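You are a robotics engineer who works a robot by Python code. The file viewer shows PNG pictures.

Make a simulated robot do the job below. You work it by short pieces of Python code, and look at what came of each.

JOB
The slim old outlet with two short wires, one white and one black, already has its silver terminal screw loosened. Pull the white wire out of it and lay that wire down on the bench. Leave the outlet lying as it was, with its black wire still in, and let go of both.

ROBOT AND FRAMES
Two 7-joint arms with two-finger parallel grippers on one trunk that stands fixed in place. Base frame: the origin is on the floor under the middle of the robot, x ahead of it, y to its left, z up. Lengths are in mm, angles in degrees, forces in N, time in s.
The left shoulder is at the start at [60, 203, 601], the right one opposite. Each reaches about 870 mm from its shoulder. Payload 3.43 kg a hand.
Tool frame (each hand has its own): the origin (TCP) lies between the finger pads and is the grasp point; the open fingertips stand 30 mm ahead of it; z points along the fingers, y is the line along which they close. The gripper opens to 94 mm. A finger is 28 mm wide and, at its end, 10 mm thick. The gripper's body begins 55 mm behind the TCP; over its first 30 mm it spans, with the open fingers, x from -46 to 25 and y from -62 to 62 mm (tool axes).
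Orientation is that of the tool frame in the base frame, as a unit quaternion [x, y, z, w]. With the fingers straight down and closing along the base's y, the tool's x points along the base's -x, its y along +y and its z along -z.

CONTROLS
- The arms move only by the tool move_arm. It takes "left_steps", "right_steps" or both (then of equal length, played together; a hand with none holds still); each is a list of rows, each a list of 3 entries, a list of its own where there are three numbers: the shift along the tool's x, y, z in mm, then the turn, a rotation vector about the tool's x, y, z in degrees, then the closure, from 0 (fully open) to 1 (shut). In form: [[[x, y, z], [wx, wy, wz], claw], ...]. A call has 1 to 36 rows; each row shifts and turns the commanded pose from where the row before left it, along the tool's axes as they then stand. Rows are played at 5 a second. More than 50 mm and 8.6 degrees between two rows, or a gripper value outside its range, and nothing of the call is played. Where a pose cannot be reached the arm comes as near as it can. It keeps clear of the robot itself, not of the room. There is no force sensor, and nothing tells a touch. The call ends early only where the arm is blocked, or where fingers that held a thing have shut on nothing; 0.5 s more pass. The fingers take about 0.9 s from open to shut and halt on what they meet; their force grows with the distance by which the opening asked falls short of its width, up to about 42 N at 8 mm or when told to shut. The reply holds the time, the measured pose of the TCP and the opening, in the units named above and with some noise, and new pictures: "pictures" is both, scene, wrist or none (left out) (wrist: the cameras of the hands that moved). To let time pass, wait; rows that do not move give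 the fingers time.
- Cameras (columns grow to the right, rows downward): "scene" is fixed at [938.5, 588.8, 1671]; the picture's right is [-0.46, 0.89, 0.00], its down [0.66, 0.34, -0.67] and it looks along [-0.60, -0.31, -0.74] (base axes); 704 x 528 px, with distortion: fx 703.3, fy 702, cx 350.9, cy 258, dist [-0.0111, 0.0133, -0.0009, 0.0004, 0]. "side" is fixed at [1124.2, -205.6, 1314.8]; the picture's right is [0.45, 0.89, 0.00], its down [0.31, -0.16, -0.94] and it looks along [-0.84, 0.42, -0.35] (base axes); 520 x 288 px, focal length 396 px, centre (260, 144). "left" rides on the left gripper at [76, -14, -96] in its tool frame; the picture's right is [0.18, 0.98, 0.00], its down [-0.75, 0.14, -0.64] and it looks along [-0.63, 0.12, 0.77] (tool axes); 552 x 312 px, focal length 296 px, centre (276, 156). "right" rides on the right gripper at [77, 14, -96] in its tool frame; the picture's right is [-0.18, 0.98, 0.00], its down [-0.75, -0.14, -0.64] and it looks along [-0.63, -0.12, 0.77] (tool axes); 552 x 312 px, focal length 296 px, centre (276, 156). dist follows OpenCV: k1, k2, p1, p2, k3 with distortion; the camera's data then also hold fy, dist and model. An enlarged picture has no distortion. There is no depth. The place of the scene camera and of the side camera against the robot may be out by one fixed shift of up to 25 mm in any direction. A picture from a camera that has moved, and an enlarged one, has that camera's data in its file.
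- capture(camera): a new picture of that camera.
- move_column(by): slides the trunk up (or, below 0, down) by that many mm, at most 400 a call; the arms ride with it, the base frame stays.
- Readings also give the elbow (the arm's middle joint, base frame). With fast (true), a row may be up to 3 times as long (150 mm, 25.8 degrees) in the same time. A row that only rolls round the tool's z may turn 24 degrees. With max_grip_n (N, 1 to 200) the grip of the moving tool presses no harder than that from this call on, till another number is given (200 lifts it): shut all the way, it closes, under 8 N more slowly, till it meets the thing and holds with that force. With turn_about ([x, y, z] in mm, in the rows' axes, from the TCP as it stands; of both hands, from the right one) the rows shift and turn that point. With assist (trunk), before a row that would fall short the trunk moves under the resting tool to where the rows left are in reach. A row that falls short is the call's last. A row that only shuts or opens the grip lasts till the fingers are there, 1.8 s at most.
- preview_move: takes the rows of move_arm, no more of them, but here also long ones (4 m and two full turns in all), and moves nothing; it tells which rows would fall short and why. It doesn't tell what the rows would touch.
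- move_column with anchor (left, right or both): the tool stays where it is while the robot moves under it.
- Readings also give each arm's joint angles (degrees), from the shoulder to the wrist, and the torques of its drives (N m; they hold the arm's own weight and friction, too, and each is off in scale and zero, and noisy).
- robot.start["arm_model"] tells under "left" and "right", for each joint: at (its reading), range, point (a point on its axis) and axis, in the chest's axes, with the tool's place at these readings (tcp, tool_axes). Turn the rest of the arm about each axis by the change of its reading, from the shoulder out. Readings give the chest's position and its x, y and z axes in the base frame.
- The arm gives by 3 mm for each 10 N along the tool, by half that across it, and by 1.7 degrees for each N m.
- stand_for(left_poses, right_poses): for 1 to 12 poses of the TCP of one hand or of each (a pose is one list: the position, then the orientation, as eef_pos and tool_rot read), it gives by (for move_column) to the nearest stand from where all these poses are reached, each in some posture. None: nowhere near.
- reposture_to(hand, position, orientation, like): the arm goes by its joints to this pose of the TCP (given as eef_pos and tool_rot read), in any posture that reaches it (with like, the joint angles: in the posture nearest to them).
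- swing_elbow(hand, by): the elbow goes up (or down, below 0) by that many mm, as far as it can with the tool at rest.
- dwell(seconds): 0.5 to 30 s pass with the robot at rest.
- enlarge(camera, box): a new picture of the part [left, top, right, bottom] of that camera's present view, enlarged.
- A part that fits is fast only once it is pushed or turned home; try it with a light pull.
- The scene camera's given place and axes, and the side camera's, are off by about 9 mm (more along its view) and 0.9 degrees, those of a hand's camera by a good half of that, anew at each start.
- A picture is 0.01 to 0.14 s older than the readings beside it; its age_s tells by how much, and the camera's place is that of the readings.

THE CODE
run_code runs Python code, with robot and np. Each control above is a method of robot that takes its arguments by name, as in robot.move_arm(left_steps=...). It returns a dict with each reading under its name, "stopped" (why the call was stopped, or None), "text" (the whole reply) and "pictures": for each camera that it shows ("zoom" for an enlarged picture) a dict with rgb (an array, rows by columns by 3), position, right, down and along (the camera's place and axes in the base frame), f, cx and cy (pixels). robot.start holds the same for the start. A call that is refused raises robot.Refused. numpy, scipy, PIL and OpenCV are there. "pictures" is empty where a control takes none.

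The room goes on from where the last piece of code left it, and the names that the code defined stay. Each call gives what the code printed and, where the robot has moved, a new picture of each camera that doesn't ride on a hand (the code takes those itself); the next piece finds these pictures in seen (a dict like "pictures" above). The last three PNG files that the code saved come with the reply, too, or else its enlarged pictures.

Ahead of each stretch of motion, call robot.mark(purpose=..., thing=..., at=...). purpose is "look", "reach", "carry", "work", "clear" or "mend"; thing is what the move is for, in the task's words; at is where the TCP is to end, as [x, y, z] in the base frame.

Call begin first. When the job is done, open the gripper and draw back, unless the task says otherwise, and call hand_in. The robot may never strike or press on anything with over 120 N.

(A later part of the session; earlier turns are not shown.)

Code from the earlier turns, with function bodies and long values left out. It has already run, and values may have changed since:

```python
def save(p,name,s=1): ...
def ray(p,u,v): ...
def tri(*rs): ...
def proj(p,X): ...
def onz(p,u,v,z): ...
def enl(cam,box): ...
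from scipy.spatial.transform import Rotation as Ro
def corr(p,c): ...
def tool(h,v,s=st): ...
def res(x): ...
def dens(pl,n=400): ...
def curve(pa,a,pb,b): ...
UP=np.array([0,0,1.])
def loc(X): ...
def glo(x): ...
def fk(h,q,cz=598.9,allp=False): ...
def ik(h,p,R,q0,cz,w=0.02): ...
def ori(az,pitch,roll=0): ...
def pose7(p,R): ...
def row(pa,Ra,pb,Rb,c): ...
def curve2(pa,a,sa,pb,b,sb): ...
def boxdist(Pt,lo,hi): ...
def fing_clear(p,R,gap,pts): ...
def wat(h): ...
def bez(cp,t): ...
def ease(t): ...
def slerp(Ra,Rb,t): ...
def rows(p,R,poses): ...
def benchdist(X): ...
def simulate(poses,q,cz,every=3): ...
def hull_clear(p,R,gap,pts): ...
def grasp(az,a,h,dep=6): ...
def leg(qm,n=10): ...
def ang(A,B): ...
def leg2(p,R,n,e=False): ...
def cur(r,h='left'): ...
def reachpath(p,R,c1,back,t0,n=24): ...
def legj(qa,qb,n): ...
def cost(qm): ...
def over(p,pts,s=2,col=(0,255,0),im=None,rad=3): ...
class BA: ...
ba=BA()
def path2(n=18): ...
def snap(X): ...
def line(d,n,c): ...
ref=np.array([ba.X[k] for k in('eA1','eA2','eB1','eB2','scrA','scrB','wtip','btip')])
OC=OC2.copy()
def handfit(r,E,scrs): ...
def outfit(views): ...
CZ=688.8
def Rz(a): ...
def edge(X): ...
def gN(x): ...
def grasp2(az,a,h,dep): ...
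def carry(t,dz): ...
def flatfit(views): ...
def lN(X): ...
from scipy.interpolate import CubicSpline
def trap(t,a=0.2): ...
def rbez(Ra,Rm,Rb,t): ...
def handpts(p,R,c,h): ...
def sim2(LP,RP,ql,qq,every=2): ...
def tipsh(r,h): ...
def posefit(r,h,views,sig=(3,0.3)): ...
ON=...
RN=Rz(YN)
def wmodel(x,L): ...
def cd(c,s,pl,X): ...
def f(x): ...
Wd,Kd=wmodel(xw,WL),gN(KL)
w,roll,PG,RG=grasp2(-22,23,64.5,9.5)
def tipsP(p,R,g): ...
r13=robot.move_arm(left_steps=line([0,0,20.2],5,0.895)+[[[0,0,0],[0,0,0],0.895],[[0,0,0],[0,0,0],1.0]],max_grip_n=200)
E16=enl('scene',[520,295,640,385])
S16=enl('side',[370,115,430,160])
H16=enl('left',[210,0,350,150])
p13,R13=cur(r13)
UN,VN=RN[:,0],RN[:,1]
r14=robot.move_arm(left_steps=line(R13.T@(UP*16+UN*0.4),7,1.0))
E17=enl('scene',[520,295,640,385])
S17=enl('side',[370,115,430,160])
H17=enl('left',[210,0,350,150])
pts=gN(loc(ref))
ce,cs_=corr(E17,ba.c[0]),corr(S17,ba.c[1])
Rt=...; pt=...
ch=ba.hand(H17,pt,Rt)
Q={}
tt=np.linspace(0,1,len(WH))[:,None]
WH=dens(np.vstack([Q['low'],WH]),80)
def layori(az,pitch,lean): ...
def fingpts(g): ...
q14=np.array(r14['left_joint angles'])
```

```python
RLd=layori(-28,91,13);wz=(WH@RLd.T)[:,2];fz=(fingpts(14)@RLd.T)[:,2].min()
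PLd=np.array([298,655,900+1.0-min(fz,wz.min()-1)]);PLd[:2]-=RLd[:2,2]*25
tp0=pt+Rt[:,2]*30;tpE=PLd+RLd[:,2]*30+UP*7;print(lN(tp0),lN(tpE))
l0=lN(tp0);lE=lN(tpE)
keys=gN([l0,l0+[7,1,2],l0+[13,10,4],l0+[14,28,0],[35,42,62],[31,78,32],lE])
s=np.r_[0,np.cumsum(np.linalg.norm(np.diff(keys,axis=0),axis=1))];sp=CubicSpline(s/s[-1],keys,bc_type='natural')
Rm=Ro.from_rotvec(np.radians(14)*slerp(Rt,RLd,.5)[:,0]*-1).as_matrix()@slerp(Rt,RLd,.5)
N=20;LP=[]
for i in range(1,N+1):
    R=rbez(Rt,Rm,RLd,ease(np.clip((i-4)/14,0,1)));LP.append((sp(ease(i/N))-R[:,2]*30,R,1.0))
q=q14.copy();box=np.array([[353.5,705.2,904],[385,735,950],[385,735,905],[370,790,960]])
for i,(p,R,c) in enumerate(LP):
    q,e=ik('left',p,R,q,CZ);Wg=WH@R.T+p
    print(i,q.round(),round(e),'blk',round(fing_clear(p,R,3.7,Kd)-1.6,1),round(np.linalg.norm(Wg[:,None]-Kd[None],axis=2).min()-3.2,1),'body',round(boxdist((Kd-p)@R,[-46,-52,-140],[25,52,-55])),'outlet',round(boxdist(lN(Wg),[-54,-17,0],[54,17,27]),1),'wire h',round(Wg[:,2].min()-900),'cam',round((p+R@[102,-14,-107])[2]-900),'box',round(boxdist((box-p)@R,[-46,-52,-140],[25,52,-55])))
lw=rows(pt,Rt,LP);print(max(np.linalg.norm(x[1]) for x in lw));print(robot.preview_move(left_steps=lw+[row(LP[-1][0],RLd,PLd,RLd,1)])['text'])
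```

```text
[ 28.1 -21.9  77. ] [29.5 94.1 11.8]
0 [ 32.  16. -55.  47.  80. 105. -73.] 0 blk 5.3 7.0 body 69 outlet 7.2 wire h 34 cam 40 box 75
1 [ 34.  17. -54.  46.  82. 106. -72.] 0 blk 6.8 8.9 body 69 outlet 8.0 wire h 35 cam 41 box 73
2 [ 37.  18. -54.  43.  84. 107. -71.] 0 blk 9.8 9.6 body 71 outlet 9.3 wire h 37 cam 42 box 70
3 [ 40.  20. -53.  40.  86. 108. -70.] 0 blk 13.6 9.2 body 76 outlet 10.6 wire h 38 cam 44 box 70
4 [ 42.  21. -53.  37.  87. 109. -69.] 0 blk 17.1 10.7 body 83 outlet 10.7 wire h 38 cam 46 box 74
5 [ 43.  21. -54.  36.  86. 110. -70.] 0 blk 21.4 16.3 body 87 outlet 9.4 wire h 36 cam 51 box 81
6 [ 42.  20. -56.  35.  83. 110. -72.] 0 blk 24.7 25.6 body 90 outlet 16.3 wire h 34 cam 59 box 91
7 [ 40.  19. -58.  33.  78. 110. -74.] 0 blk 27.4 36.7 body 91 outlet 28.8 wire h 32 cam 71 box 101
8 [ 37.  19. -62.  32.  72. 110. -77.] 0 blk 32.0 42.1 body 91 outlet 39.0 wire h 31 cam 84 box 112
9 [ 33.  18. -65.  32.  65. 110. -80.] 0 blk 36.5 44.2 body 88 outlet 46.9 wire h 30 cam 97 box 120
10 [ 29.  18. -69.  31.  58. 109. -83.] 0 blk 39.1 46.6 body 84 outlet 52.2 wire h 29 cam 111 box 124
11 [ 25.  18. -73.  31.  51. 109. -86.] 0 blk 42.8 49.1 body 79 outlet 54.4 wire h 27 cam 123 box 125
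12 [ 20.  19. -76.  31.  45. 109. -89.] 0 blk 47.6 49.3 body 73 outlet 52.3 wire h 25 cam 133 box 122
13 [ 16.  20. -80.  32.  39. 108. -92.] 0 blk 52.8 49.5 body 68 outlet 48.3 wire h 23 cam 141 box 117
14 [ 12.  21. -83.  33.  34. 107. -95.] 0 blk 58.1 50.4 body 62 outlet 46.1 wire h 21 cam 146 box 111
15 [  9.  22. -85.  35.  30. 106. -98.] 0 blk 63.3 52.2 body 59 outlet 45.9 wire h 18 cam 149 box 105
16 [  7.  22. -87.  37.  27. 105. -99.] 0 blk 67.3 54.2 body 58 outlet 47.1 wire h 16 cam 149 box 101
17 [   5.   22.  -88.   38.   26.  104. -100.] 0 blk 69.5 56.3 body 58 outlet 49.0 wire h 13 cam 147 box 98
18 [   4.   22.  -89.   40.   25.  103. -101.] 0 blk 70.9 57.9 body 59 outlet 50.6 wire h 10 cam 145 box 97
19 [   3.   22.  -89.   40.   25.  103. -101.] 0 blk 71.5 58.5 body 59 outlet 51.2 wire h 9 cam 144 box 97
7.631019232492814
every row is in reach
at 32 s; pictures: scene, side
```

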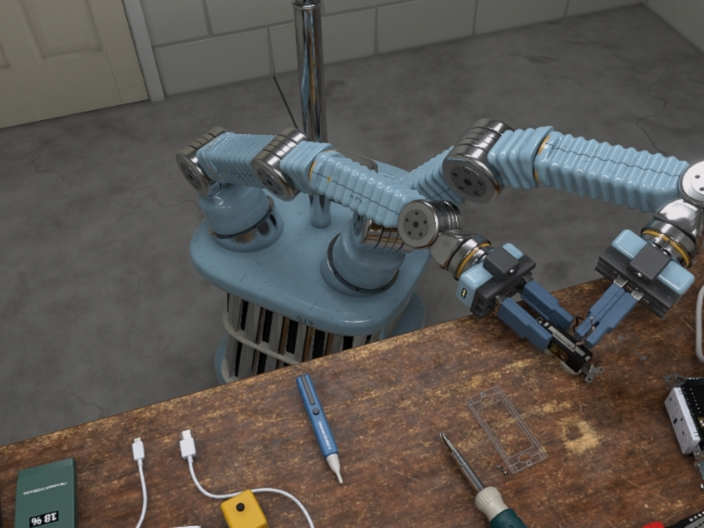

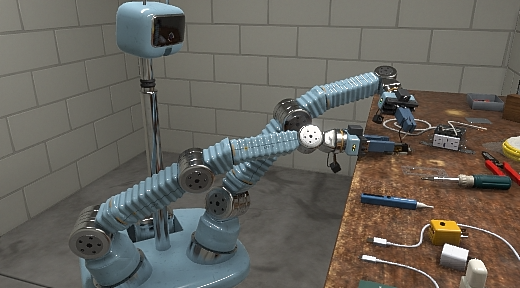

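```python
robot.mark(purpose='carry',thing='white wire',at=[float(v) for v in PLd])
r15=robot.move_arm(left_steps=lw);print(r15['text']);print(LP[-1][0])
E18=enl('scene',[540,270,700,390]);S18=enl('side',[365,115,430,160]);H18=enl('left',[180,0,380,150])
pe,Re=cur(r15);pts=np.vstack([tipsP(pe,Re,3.7),WH[::8]@Re.T+pe])
save(over(corr(E18,ba.c[0]),pts),'e18.png');save(over(corr(S18,ba.c[1]),pts,3),'s18.png');save(over(ba.hand(H18,pe,Re),pts,3),'h18.png')
```

```text
t: 36.3
left_eef_pos: [297.0, 649.5, 941.7]
left_tool_rot: [0.237, 0.965, 0.113, 0.02]
left_finger_gap: 3.1
left_joint angles: [1.8, 18.9, -82.6, 40.8, 18.3, 101.7, -97.8]
left_joint torques: [-3.43, -9.65, -1.88, -5.81, 0.08, -0.45, -0.08]
left_elbow: [175.4, 349.1, 981.6]
right_eef_pos: [355.1, 551.2, 928.2]
right_tool_rot: [-0.402, 0.613, 0.37, 0.571]
right_finger_gap: 31.9
right_joint angles: [-69.3, 70.8, 7.4, 31.6, -46.3, 13.5, 32.8]
right_joint torques: [-3.3, -21.42, 0.78, -7.63, -0.15, -1.01, 0.05]
right_elbow: [176.9, 67.2, 871.3]
left joints allow a turn about the tool's z of: [80.0, -10.0]
trunk travel left (down, up): [-244.0, 6.0]
chest position: [0.9, 2.0, 688.3]
chest axes: [[1.0, 0.0, -0.0016], [0.0, 1.0, -0.0029], [0.0016, 0.0029, 1.0]]
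[295.7 649.8 941.3]
at 36 s; pictures: scene, side, e18.png, s18.png, h18.png
```

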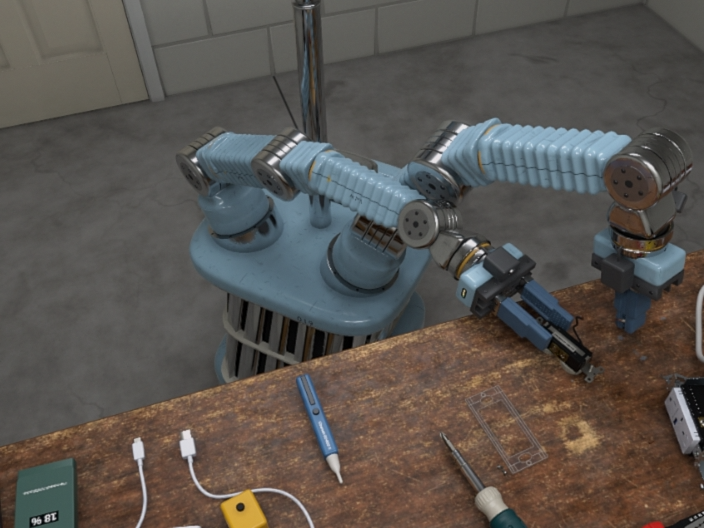

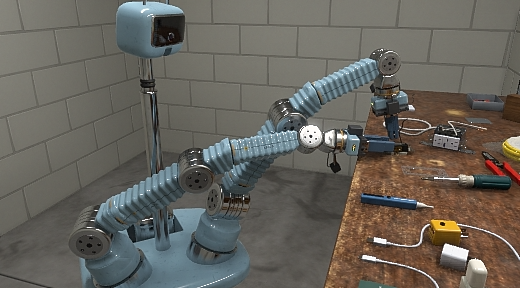

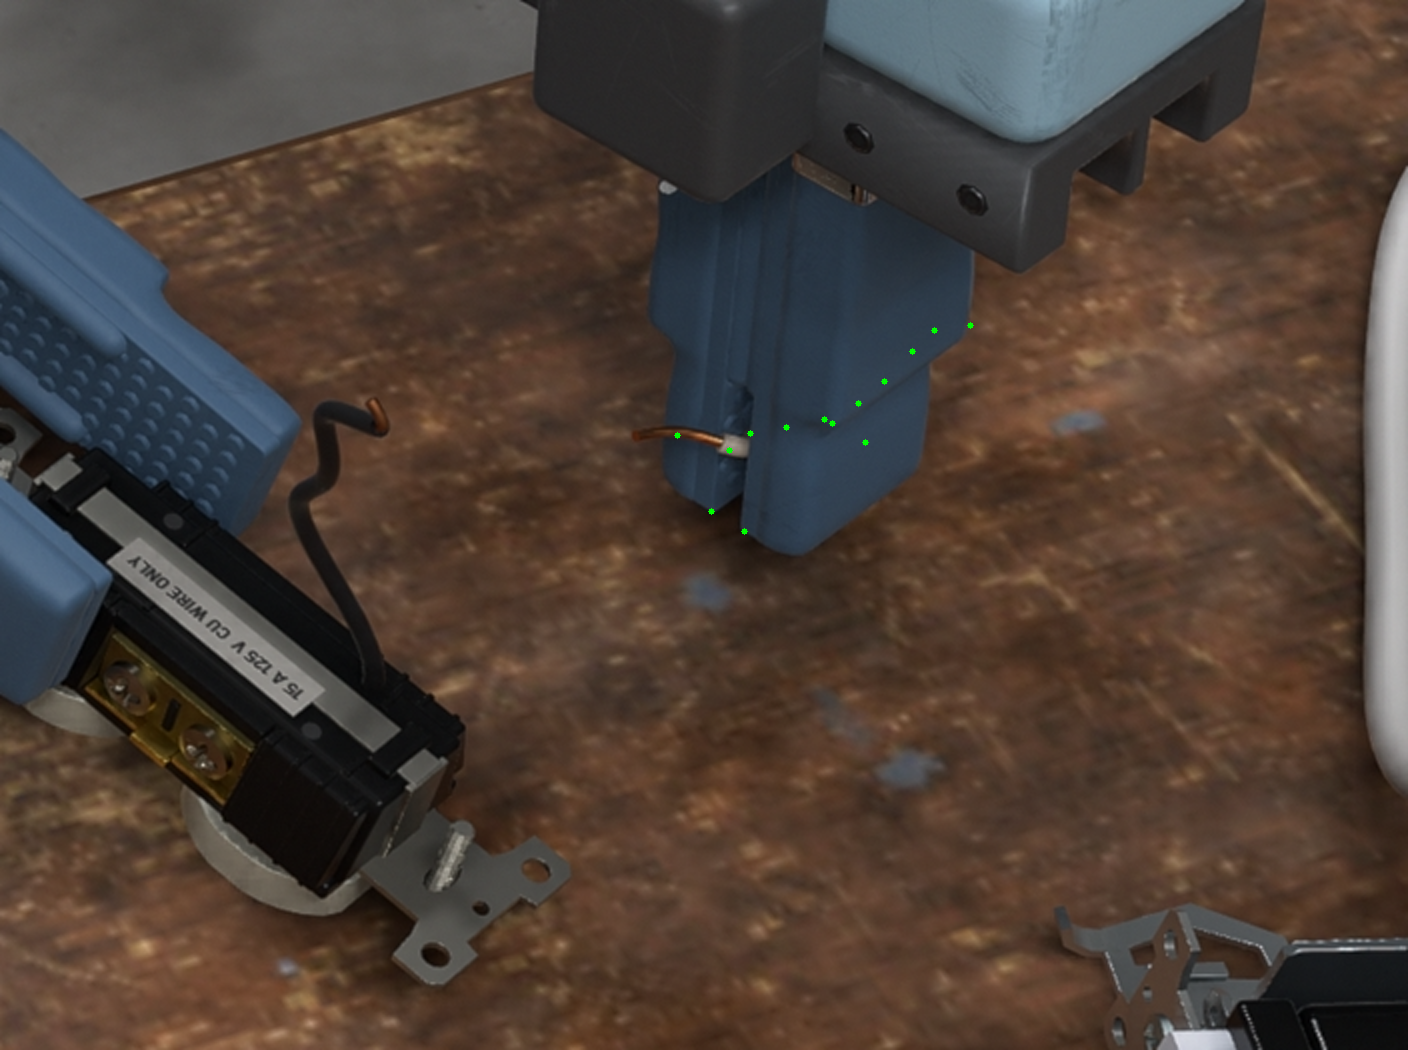

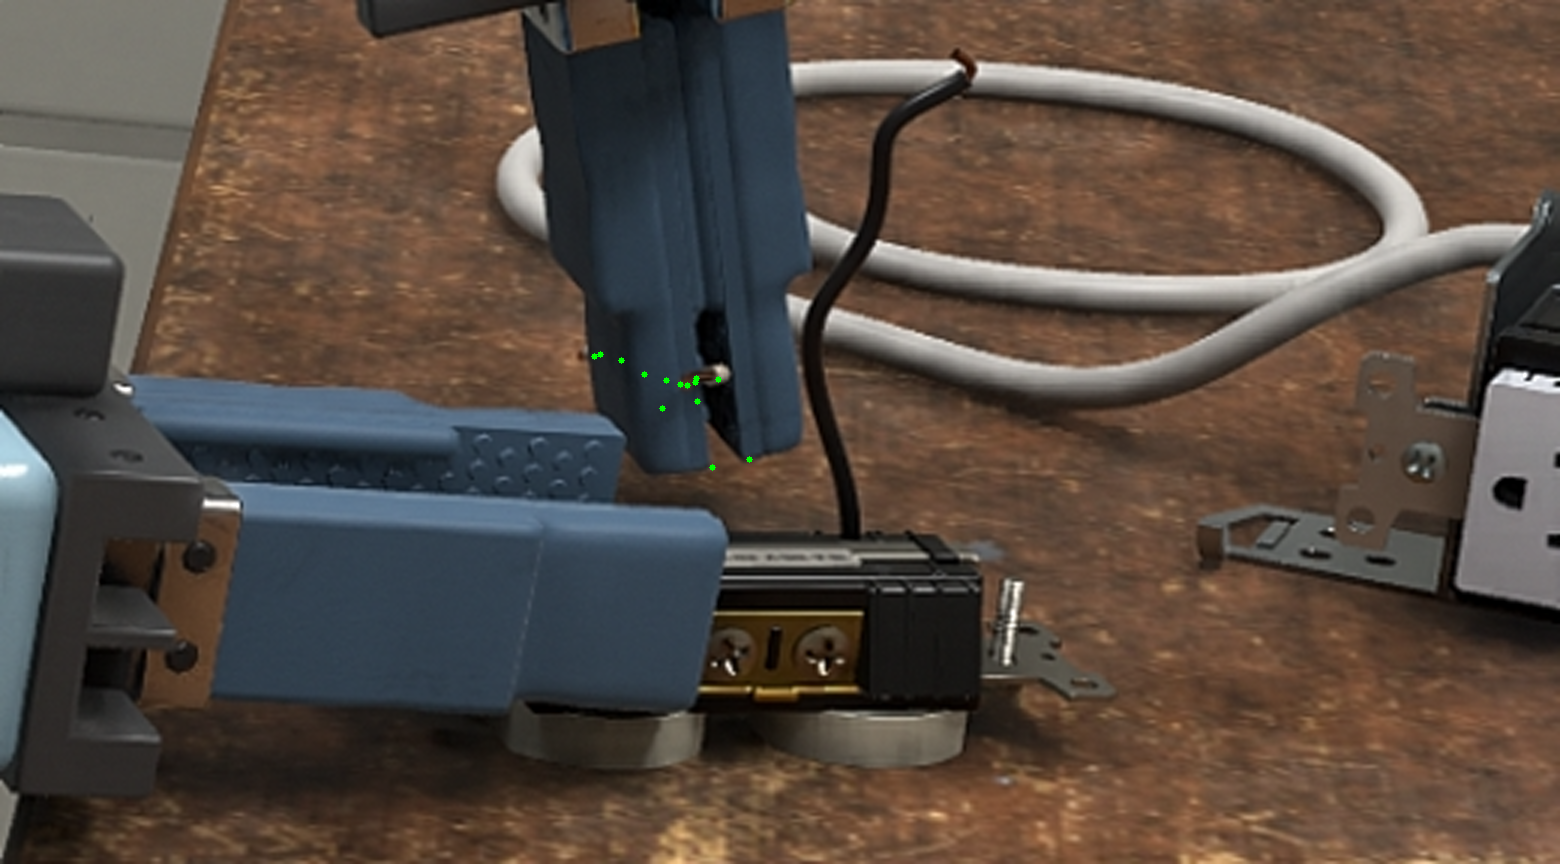

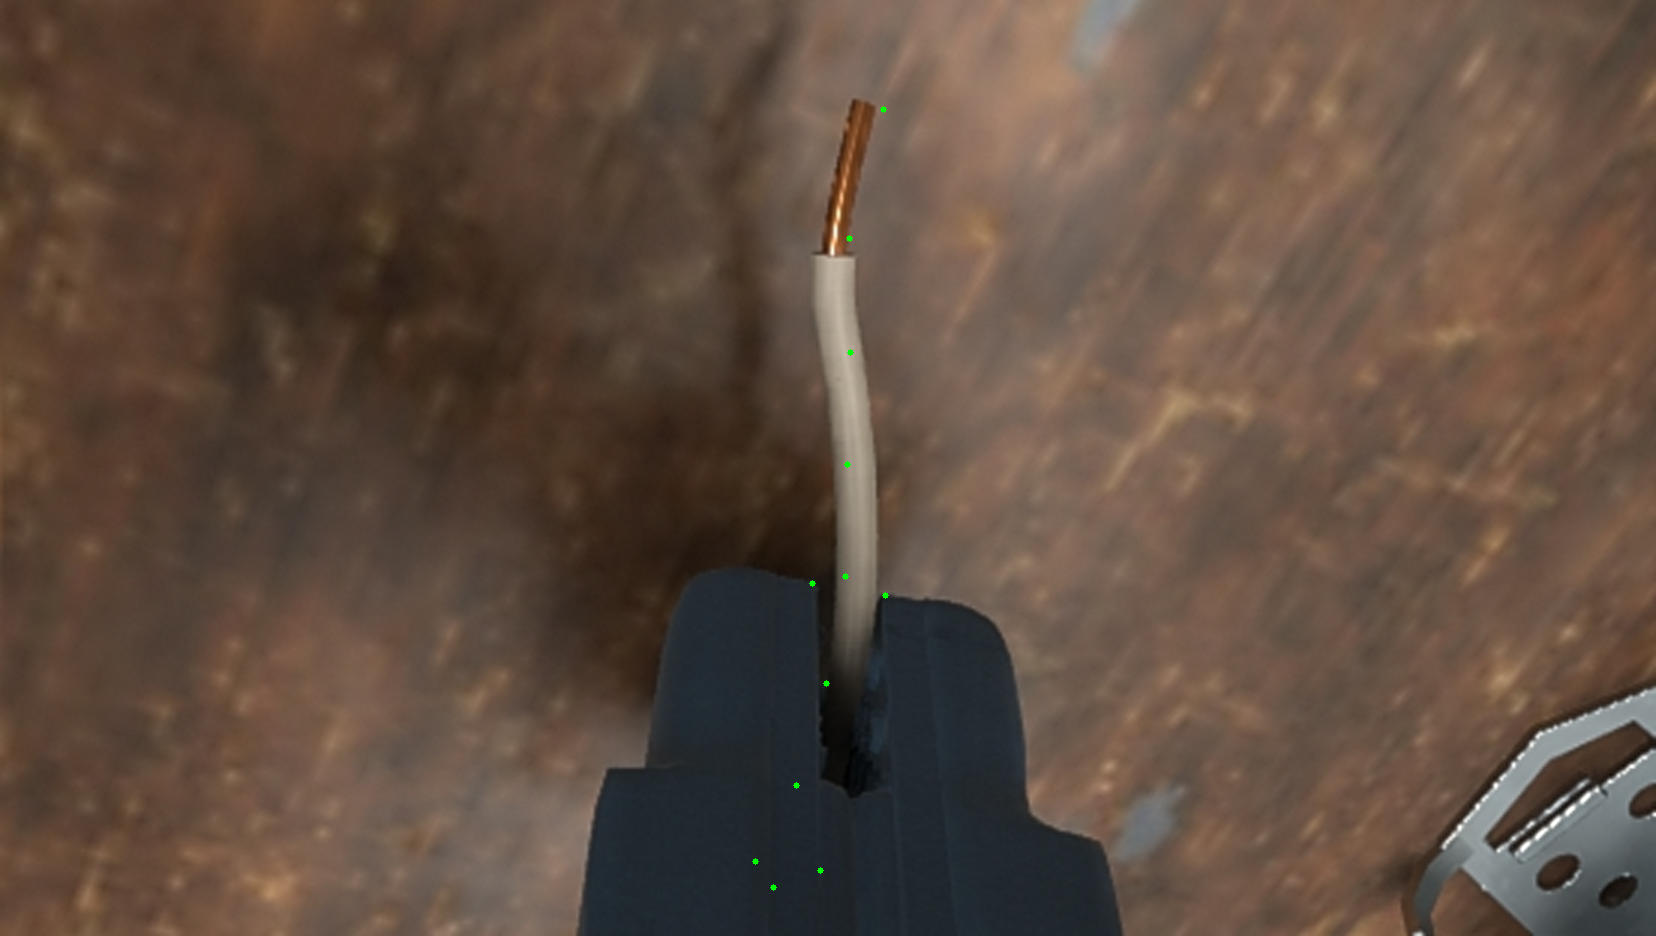

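```python
print((WH@Re.T+pe)[:,2].min(),(fingpts(15)@Re.T+pe)[:,2].min())
r16=robot.move_arm(left_steps=line(Re.T@(-UP*7.0),3,1.0)+[[[0,0,0],[0,0,0],1.0],[[0,0,0],[0,0,0],0.83]]);print(r16['left_eef_pos'],r16['left_finger_gap'],r16['left_joint torques'],r16['stopped'])
E19=enl('scene',[540,270,700,390]);H19=enl('left',[180,0,380,150])
save(E19,'e19.png',2);save(H19,'h19.png',3)
```

```text
909.6765356210226 908.3045972117698
[297.5, 652.0, 935.4] 16.6 [-3.85, -7.68, -2.1, -5.69, 0.03, -0.34, -0.07] None
at 38 s; pictures: scene, side, e19.png, h19.png
```

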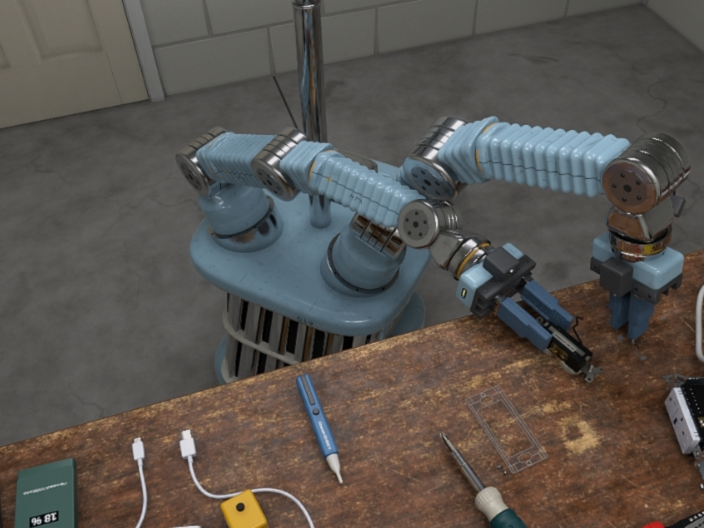

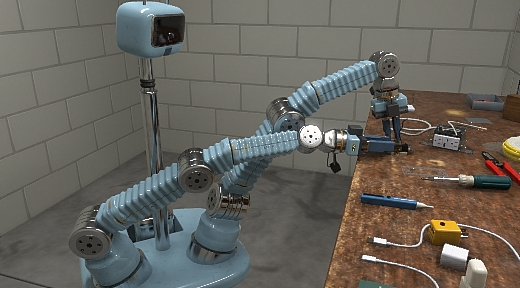

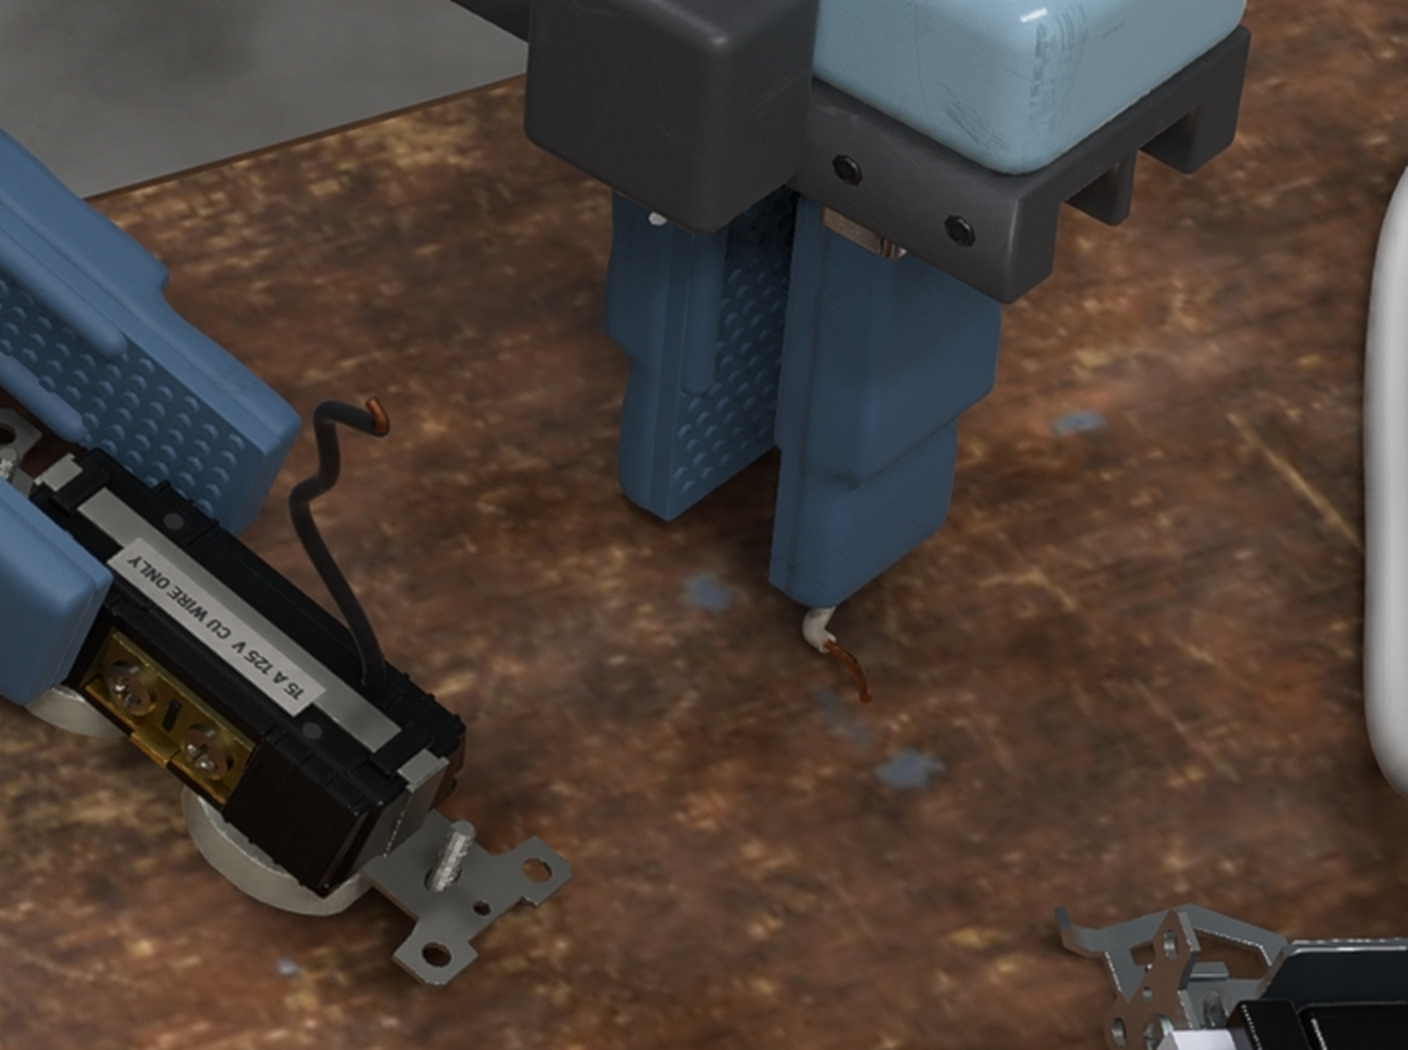

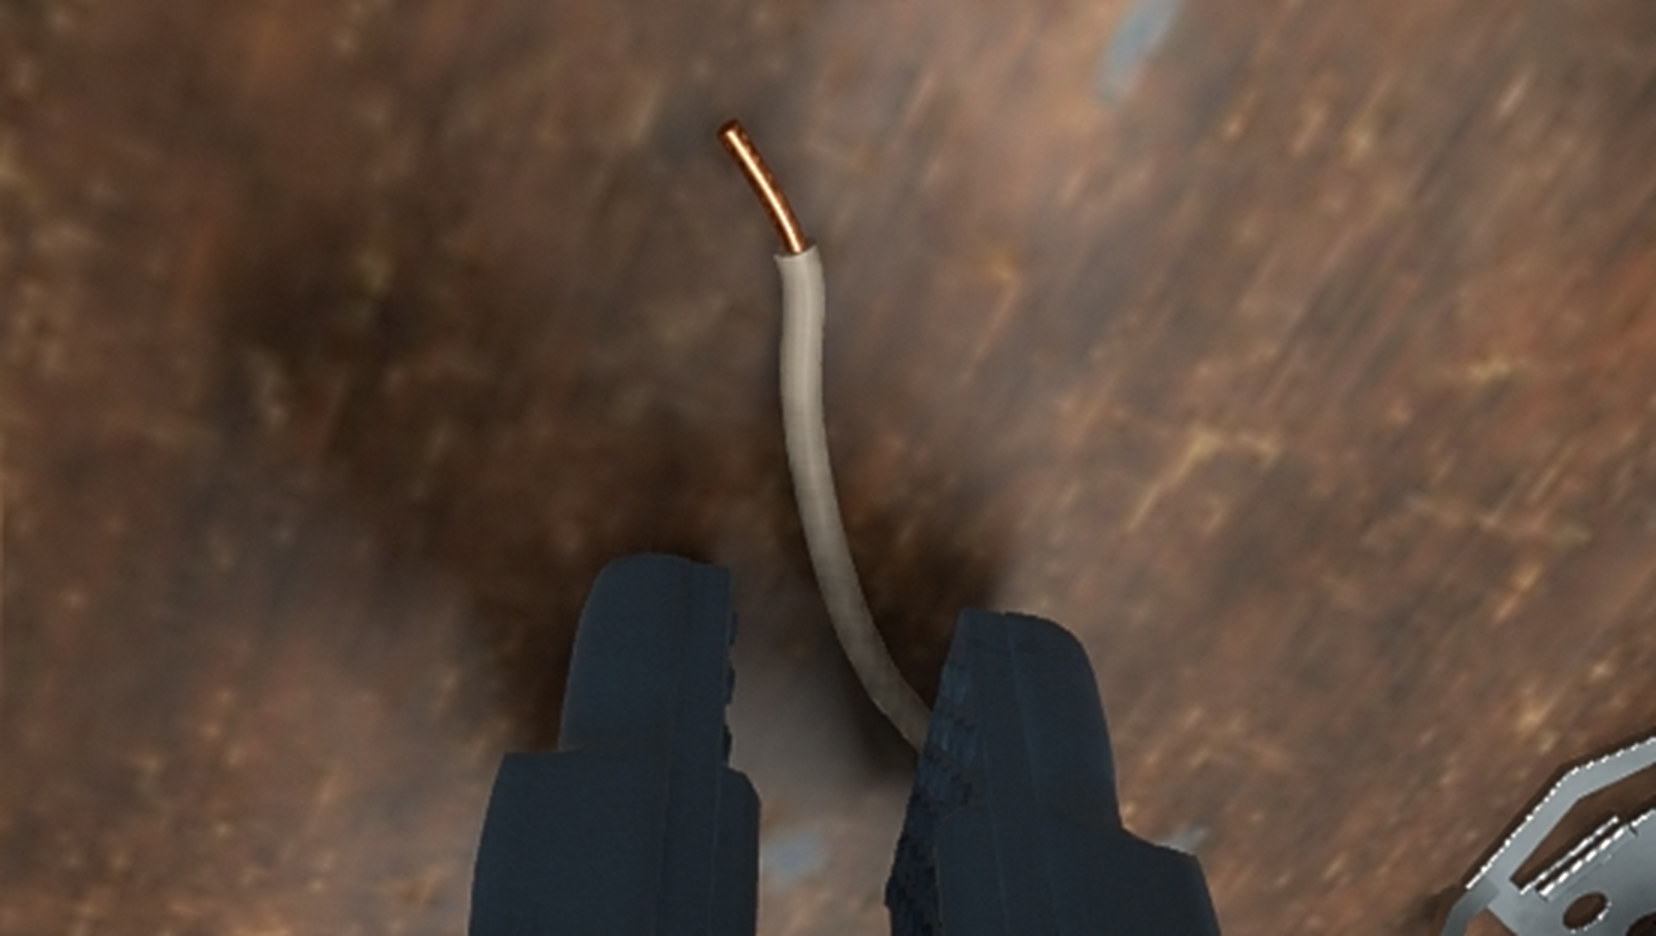

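```python
p16,R16=cur(r16);tp0=p16+R16[:,2]*30
Rend=layori(-22,88,38);tpE=np.array([232,640,1005.])
LP=[]
for i in range(1,11):
    t=ease(i/10);R=slerp(R16,Rend,t);LP.append((bez([tp0,tp0+[-5,-8,55],tpE],t)-R[:,2]*30,R,0.83*(1-np.clip((i-3)/6,0,1))))
q=np.array(r16['left_joint angles'])
for p,R,c in LP:
    q,e=ik('left',p,R,q,CZ);print(q.round(),round(e),fk('left',q,CZ,True)[2][3],round(benchdist(handpts(p,R,c,'left'))),round(boxdist((Kd-p)@R,[-46,-62,-140],[25,62,30])))
lw=rows(p16,R16,LP);pv=robot.preview_move(left_steps=lw)['text'];print(pv)
if pv.startswith('every'):
    robot.mark(purpose='clear',thing='white wire',at=[float(v) for v in LP[-1][0]])
    r17=robot.move_arm(left_steps=lw);print(r17['text'])
    E20=enl('scene',[510,280,690,400]);save(over(corr(E20,ba.c[0]),ref),'e20.png')
    pr,Rr=cur(r17,'right');rad=np.array([np.cos(np.radians(68.5)),np.sin(np.radians(68.5)),0]);lat=np.array([rad[1],-rad[0],0])
    print('needed',(OC-ON)@rad,(OC-ON)@lat)
    for d in(8,9,10,11,12,14):
        print(d,robot.preview_move(right_steps=line(Rr.T@(rad*d+lat*2.4),4,1.0))['text'][:110],ik('right',fk('right',np.array(r17['right_joint angles']),CZ)[0]+rad*d+lat*2.4,fk('right',np.array(r17['right_joint angles']),CZ)[1],np.array(r17['right_joint angles']),CZ))
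```

```text
[  0.  19. -85.  43.  20.  99. -98.] 0 [175.8 346.4 980.8] 5 41
[ -4.  18. -88.  45.  18.  97. -98.] 0 [169.9 339.4 986.5] 12 42
[-12.  17. -93.  47.  15.  94. -96.] 0 [160.2 328.9 994.5] 24 44
[ -23.   16. -102.   50.   14.   91.  -96.] 0 [ 150.3  314.8 1003.1] 34 50
[ -34.   17. -116.   53.   16.   88.  -97.] 0 [ 146.6  297.  1010. ] 45 60
[ -42.   19. -128.   56.   21.   85. -100.] 0 [ 146.1  278.6 1015. ] 54 73
[ -47.   21. -137.   60.   24.   83. -103.] 0 [ 145.5  262.5 1018.6] 62 88
[ -50.   23. -143.   62.   27.   81. -105.] 0 [ 144.6  249.9 1020.9] 66 101
[ -51.   24. -147.   64.   30.   80. -107.] 0 [ 146.4  242.  1021.5] 68 111
[ -44.   26. -147.   63.   36.   83. -110.] 3 [ 161.7  245.1 1016.7] 70 115
left hand would fall short: row 9, 10 (row 9: joint 3 at its end (1 is at the shoulder); short by 5.0 mm and 1.0 degrees; another posture of the arm reaches the last pose; with assist the robot looks for a place from which the rows are in reach)
at 38 s; pictures: scene, side
```

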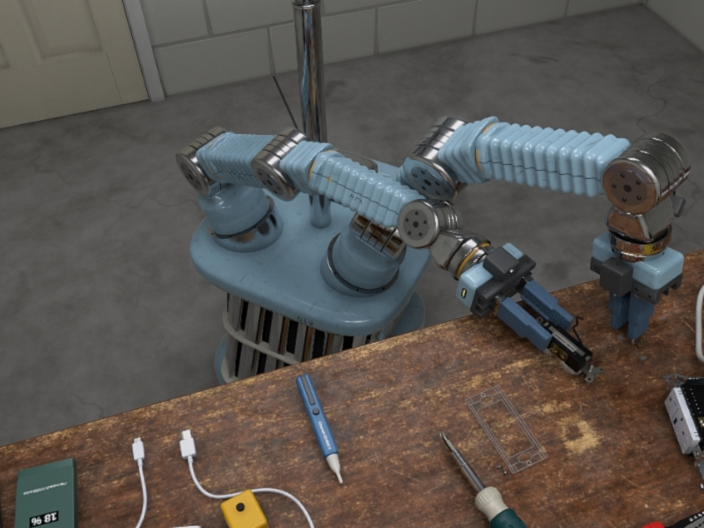

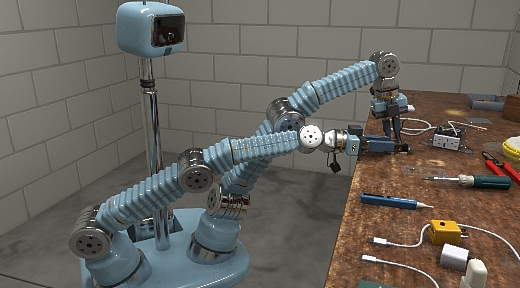

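```python
Rend=layori(-22,82,35);tpE=np.array([235,680,1000.])
LP=[]
for i in range(1,11):
    t=ease(i/10);R=slerp(R16,Rend,t);LP.append((bez([tp0,tp0+[-5,-3,50],tpE],t)-R[:,2]*30,R,float(0.83*(1-np.clip((i-3)/6,0,1)))))
q=np.array(r16['left_joint angles'])
for p,R,c in LP:
    q,e=ik('left',p,R,q,CZ);print(q.round(),round(e),fk('left',q,CZ,True)[2][3],round(benchdist(handpts(p,R,c,'left'))),round(boxdist((Kd-p)@R,[-46,-62,-140],[25,62,30])))
lw=rows(p16,R16,LP);pv=robot.preview_move(left_steps=lw)['text'];print(pv)
if pv.startswith('every'):
    robot.mark(purpose='clear',thing='white wire',at=[float(v) for v in LP[-1][0]])
    r17=robot.move_arm(left_steps=lw);print(r17['text'])
    E20=enl('scene',[510,280,690,400]);save(over(corr(E20,ba.c[0]),ref),'e20.png')
    pr,Rr=cur(r17,'right');rad=np.array([np.cos(np.radians(68.5)),np.sin(np.radians(68.5)),0]);lat=np.array([rad[1],-rad[0],0])
    print('needed',(OC-ON)@rad,(OC-ON)@lat)
    qq=np.array(r17['right_joint angles']);pf,Rf=fk('right',qq,CZ)
    for d in(8,9,10,11,12,14):
        print(d,robot.preview_move(right_steps=line(Rr.T@(rad*d+lat*2.4),4,1.0))['text'][:110],ik('right',pf+rad*d+lat*2.4,Rf,qq,CZ))
```

```text
[  0.  19. -85.  43.  20.  99. -99.] 0 [175.9 347.2 980.4] 5 41
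[ -2.  18. -87.  44.  19.  98. -98.] 0 [170.1 342.9 984.8] 12 42
[ -7.  17. -89.  45.  17.  96. -97.] 0 [160.9 336.9 990.9] 22 45
[-14.  14. -93.  46.  16.  93. -96.] 0 [148.7 330.3 997.5] 31 52
[ -22.   13. -101.   48.   15.   91.  -96.] 0 [ 136.4  323.6 1003.6] 41 63
[ -30.   12. -111.   49.   17.   89.  -98.] 0 [ 128.8  316.5 1008. ] 50 77
[ -35.   13. -120.   50.   21.   87. -100.] 0 [ 124.5  310.8 1010.9] 57 92
[ -38.   13. -126.   50.   24.   86. -102.] 0 [ 121.   307.5 1012.7] 62 106
[ -39.   13. -130.   51.   27.   85. -104.] 0 [ 118.4  306.  1013.6] 64 116
[ -40.   13. -131.   51.   28.   85. -105.] 0 [ 117.3  305.7 1013.9] 66 120
every row is in reach
t: 40.1
left_eef_pos: [224.1, 665.1, 1024.2]
left_tool_rot: [0.204, 0.93, 0.279, 0.123]
left_finger_gap: 94.0
left_joint angles: [-46.1, 12.0, -134.5, 50.2, 24.7, 85.6, -103.4]
left_joint torques: [-1.43, 6.9, -0.99, -5.71, 0.15, -0.99, -0.02]
left_elbow: [113.1, 304.7, 1012.0]
right_eef_pos: [355.0, 551.2, 928.2]
right_tool_rot: [-0.402, 0.613, 0.369, 0.571]
right_finger_gap: 31.9
right_joint angles: [-69.2, 70.9, 7.7, 31.3, -46.2, 13.6, 32.5]
right_joint torques: [-3.28, -21.51, 0.86, -7.71, -0.17, -0.97, 0.06]
right_elbow: [174.9, 67.0, 869.7]
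left joints allow a turn about the tool's z of: [70.0, -190.0]
trunk travel left (down, up): [-244.0, 6.0]
chest position: [-0.1, 2.3, 687.7]
chest axes: [[1.0, 0.0, -0.0012], [0.0, 1.0, -0.0028], [0.0012, 0.0028, 1.0]]
needed 19.88699105663964 2.2330387715475517
8 every row is in reach (array([-68.4,  76.6,  14.9,  20.3, -43.3,  18.5,  22.1]), np.float64(0.03472069708242657))
9 every row is in reach (array([-68.6,  78. ,  16.2,  17.5, -42.2,  19.7,  19.6]), np.float64(0.06537793654117524))
10 every row is in reach (array([-68.9,  79.9,  17.7,  13.6, -40.7,  21.3,  16.3]), np.float64(0.3923537460030702))
11 every row is in reach (array([-69. ,  80.2,  17.9,  13. , -40.5,  21.4,  15.8]), np.float64(1.2267943581621177))
12 every row is in reach (array([-69. ,  80.4,  18. ,  12.8, -40.5,  21.4,  15.8]), np.float64(2.0803496901842022))
14 every row is in reach (array([-69. ,  80.5,  18. ,  12.7, -40.7,  21.1,  15.8]), np.float64(3.7926681468853207))
at 40 s; pictures: scene, side, e20.png
```

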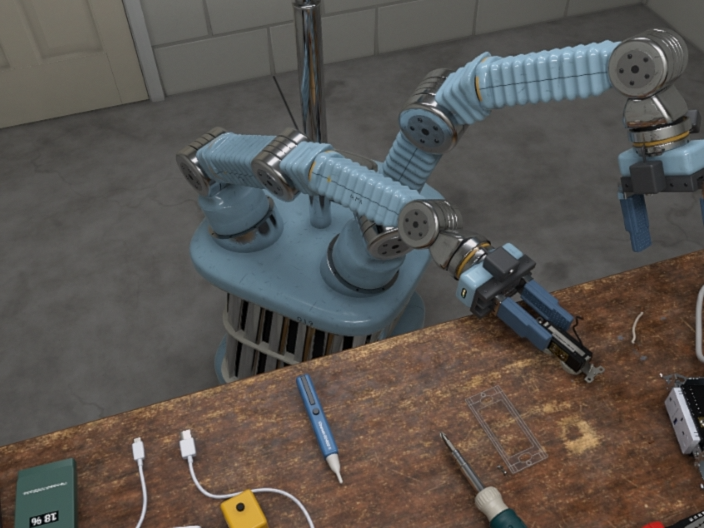

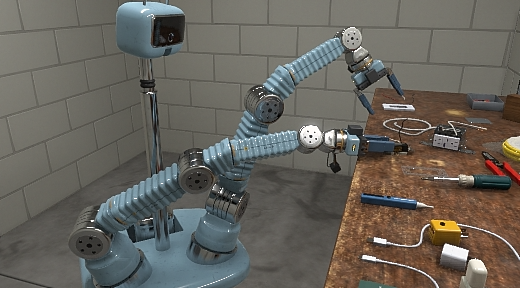

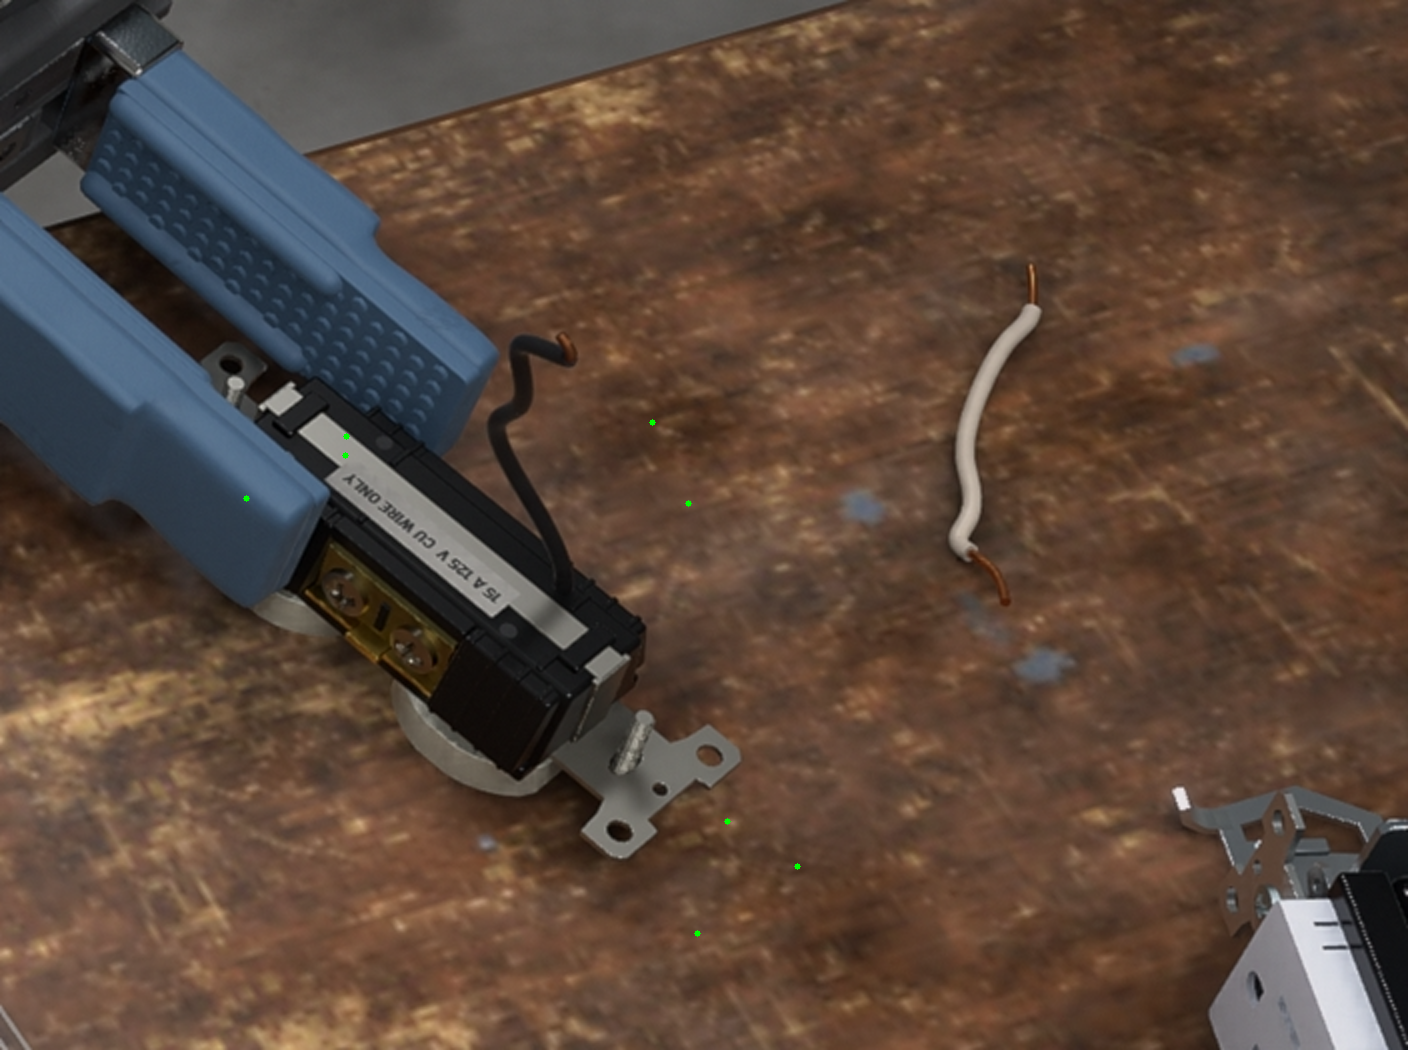

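```python
d=rad*10.5+lat*2.3+UP*0.3
robot.mark(purpose='carry',thing='outlet',at=[float(v) for v in pr+d])
r18=robot.move_arm(right_steps=line(Rr.T@d,6,1.0));print(r18['text'])
E21=enl('scene',[500,290,640,400]);S21=enl('side',[350,120,430,165])
save(over(corr(E21,ba.c[0]),ref),'e21.png');save(over(corr(S21,ba.c[1]),ref,3),'s21.png')
```

```text
t: 41.5
left_eef_pos: [224.3, 664.8, 1024.4]
left_tool_rot: [0.204, 0.93, 0.279, 0.122]
left_finger_gap: 94.0
left_joint angles: [-46.0, 12.1, -134.5, 50.2, 24.7, 85.6, -103.4]
left_joint torques: [-1.97, 6.93, -1.22, -5.56, 0.19, -1.03, -0.04]
left_elbow: [113.1, 304.7, 1012.0]
right_eef_pos: [361.1, 558.5, 927.9]
right_tool_rot: [-0.401, 0.612, 0.371, 0.572]
right_finger_gap: 31.9
right_joint angles: [-68.5, 79.0, 18.1, 15.6, -43.0, 20.2, 18.3]
right_joint torques: [-1.88, -20.22, 0.57, -5.88, -0.15, -0.53, 0.06]
right_elbow: [177.2, 90.8, 827.7]
right joints allow a turn about the tool's z of: [0.0, 0.0]
trunk travel left (down, up): [-244.0, 6.0]
chest position: [-0.1, 2.2, 687.8]
chest axes: [[1.0, 0.0, -0.0011], [0.0, 1.0, -0.0027], [0.0011, 0.0027, 1.0]]
at 42 s; pictures: scene, side, e21.png, s21.png
```

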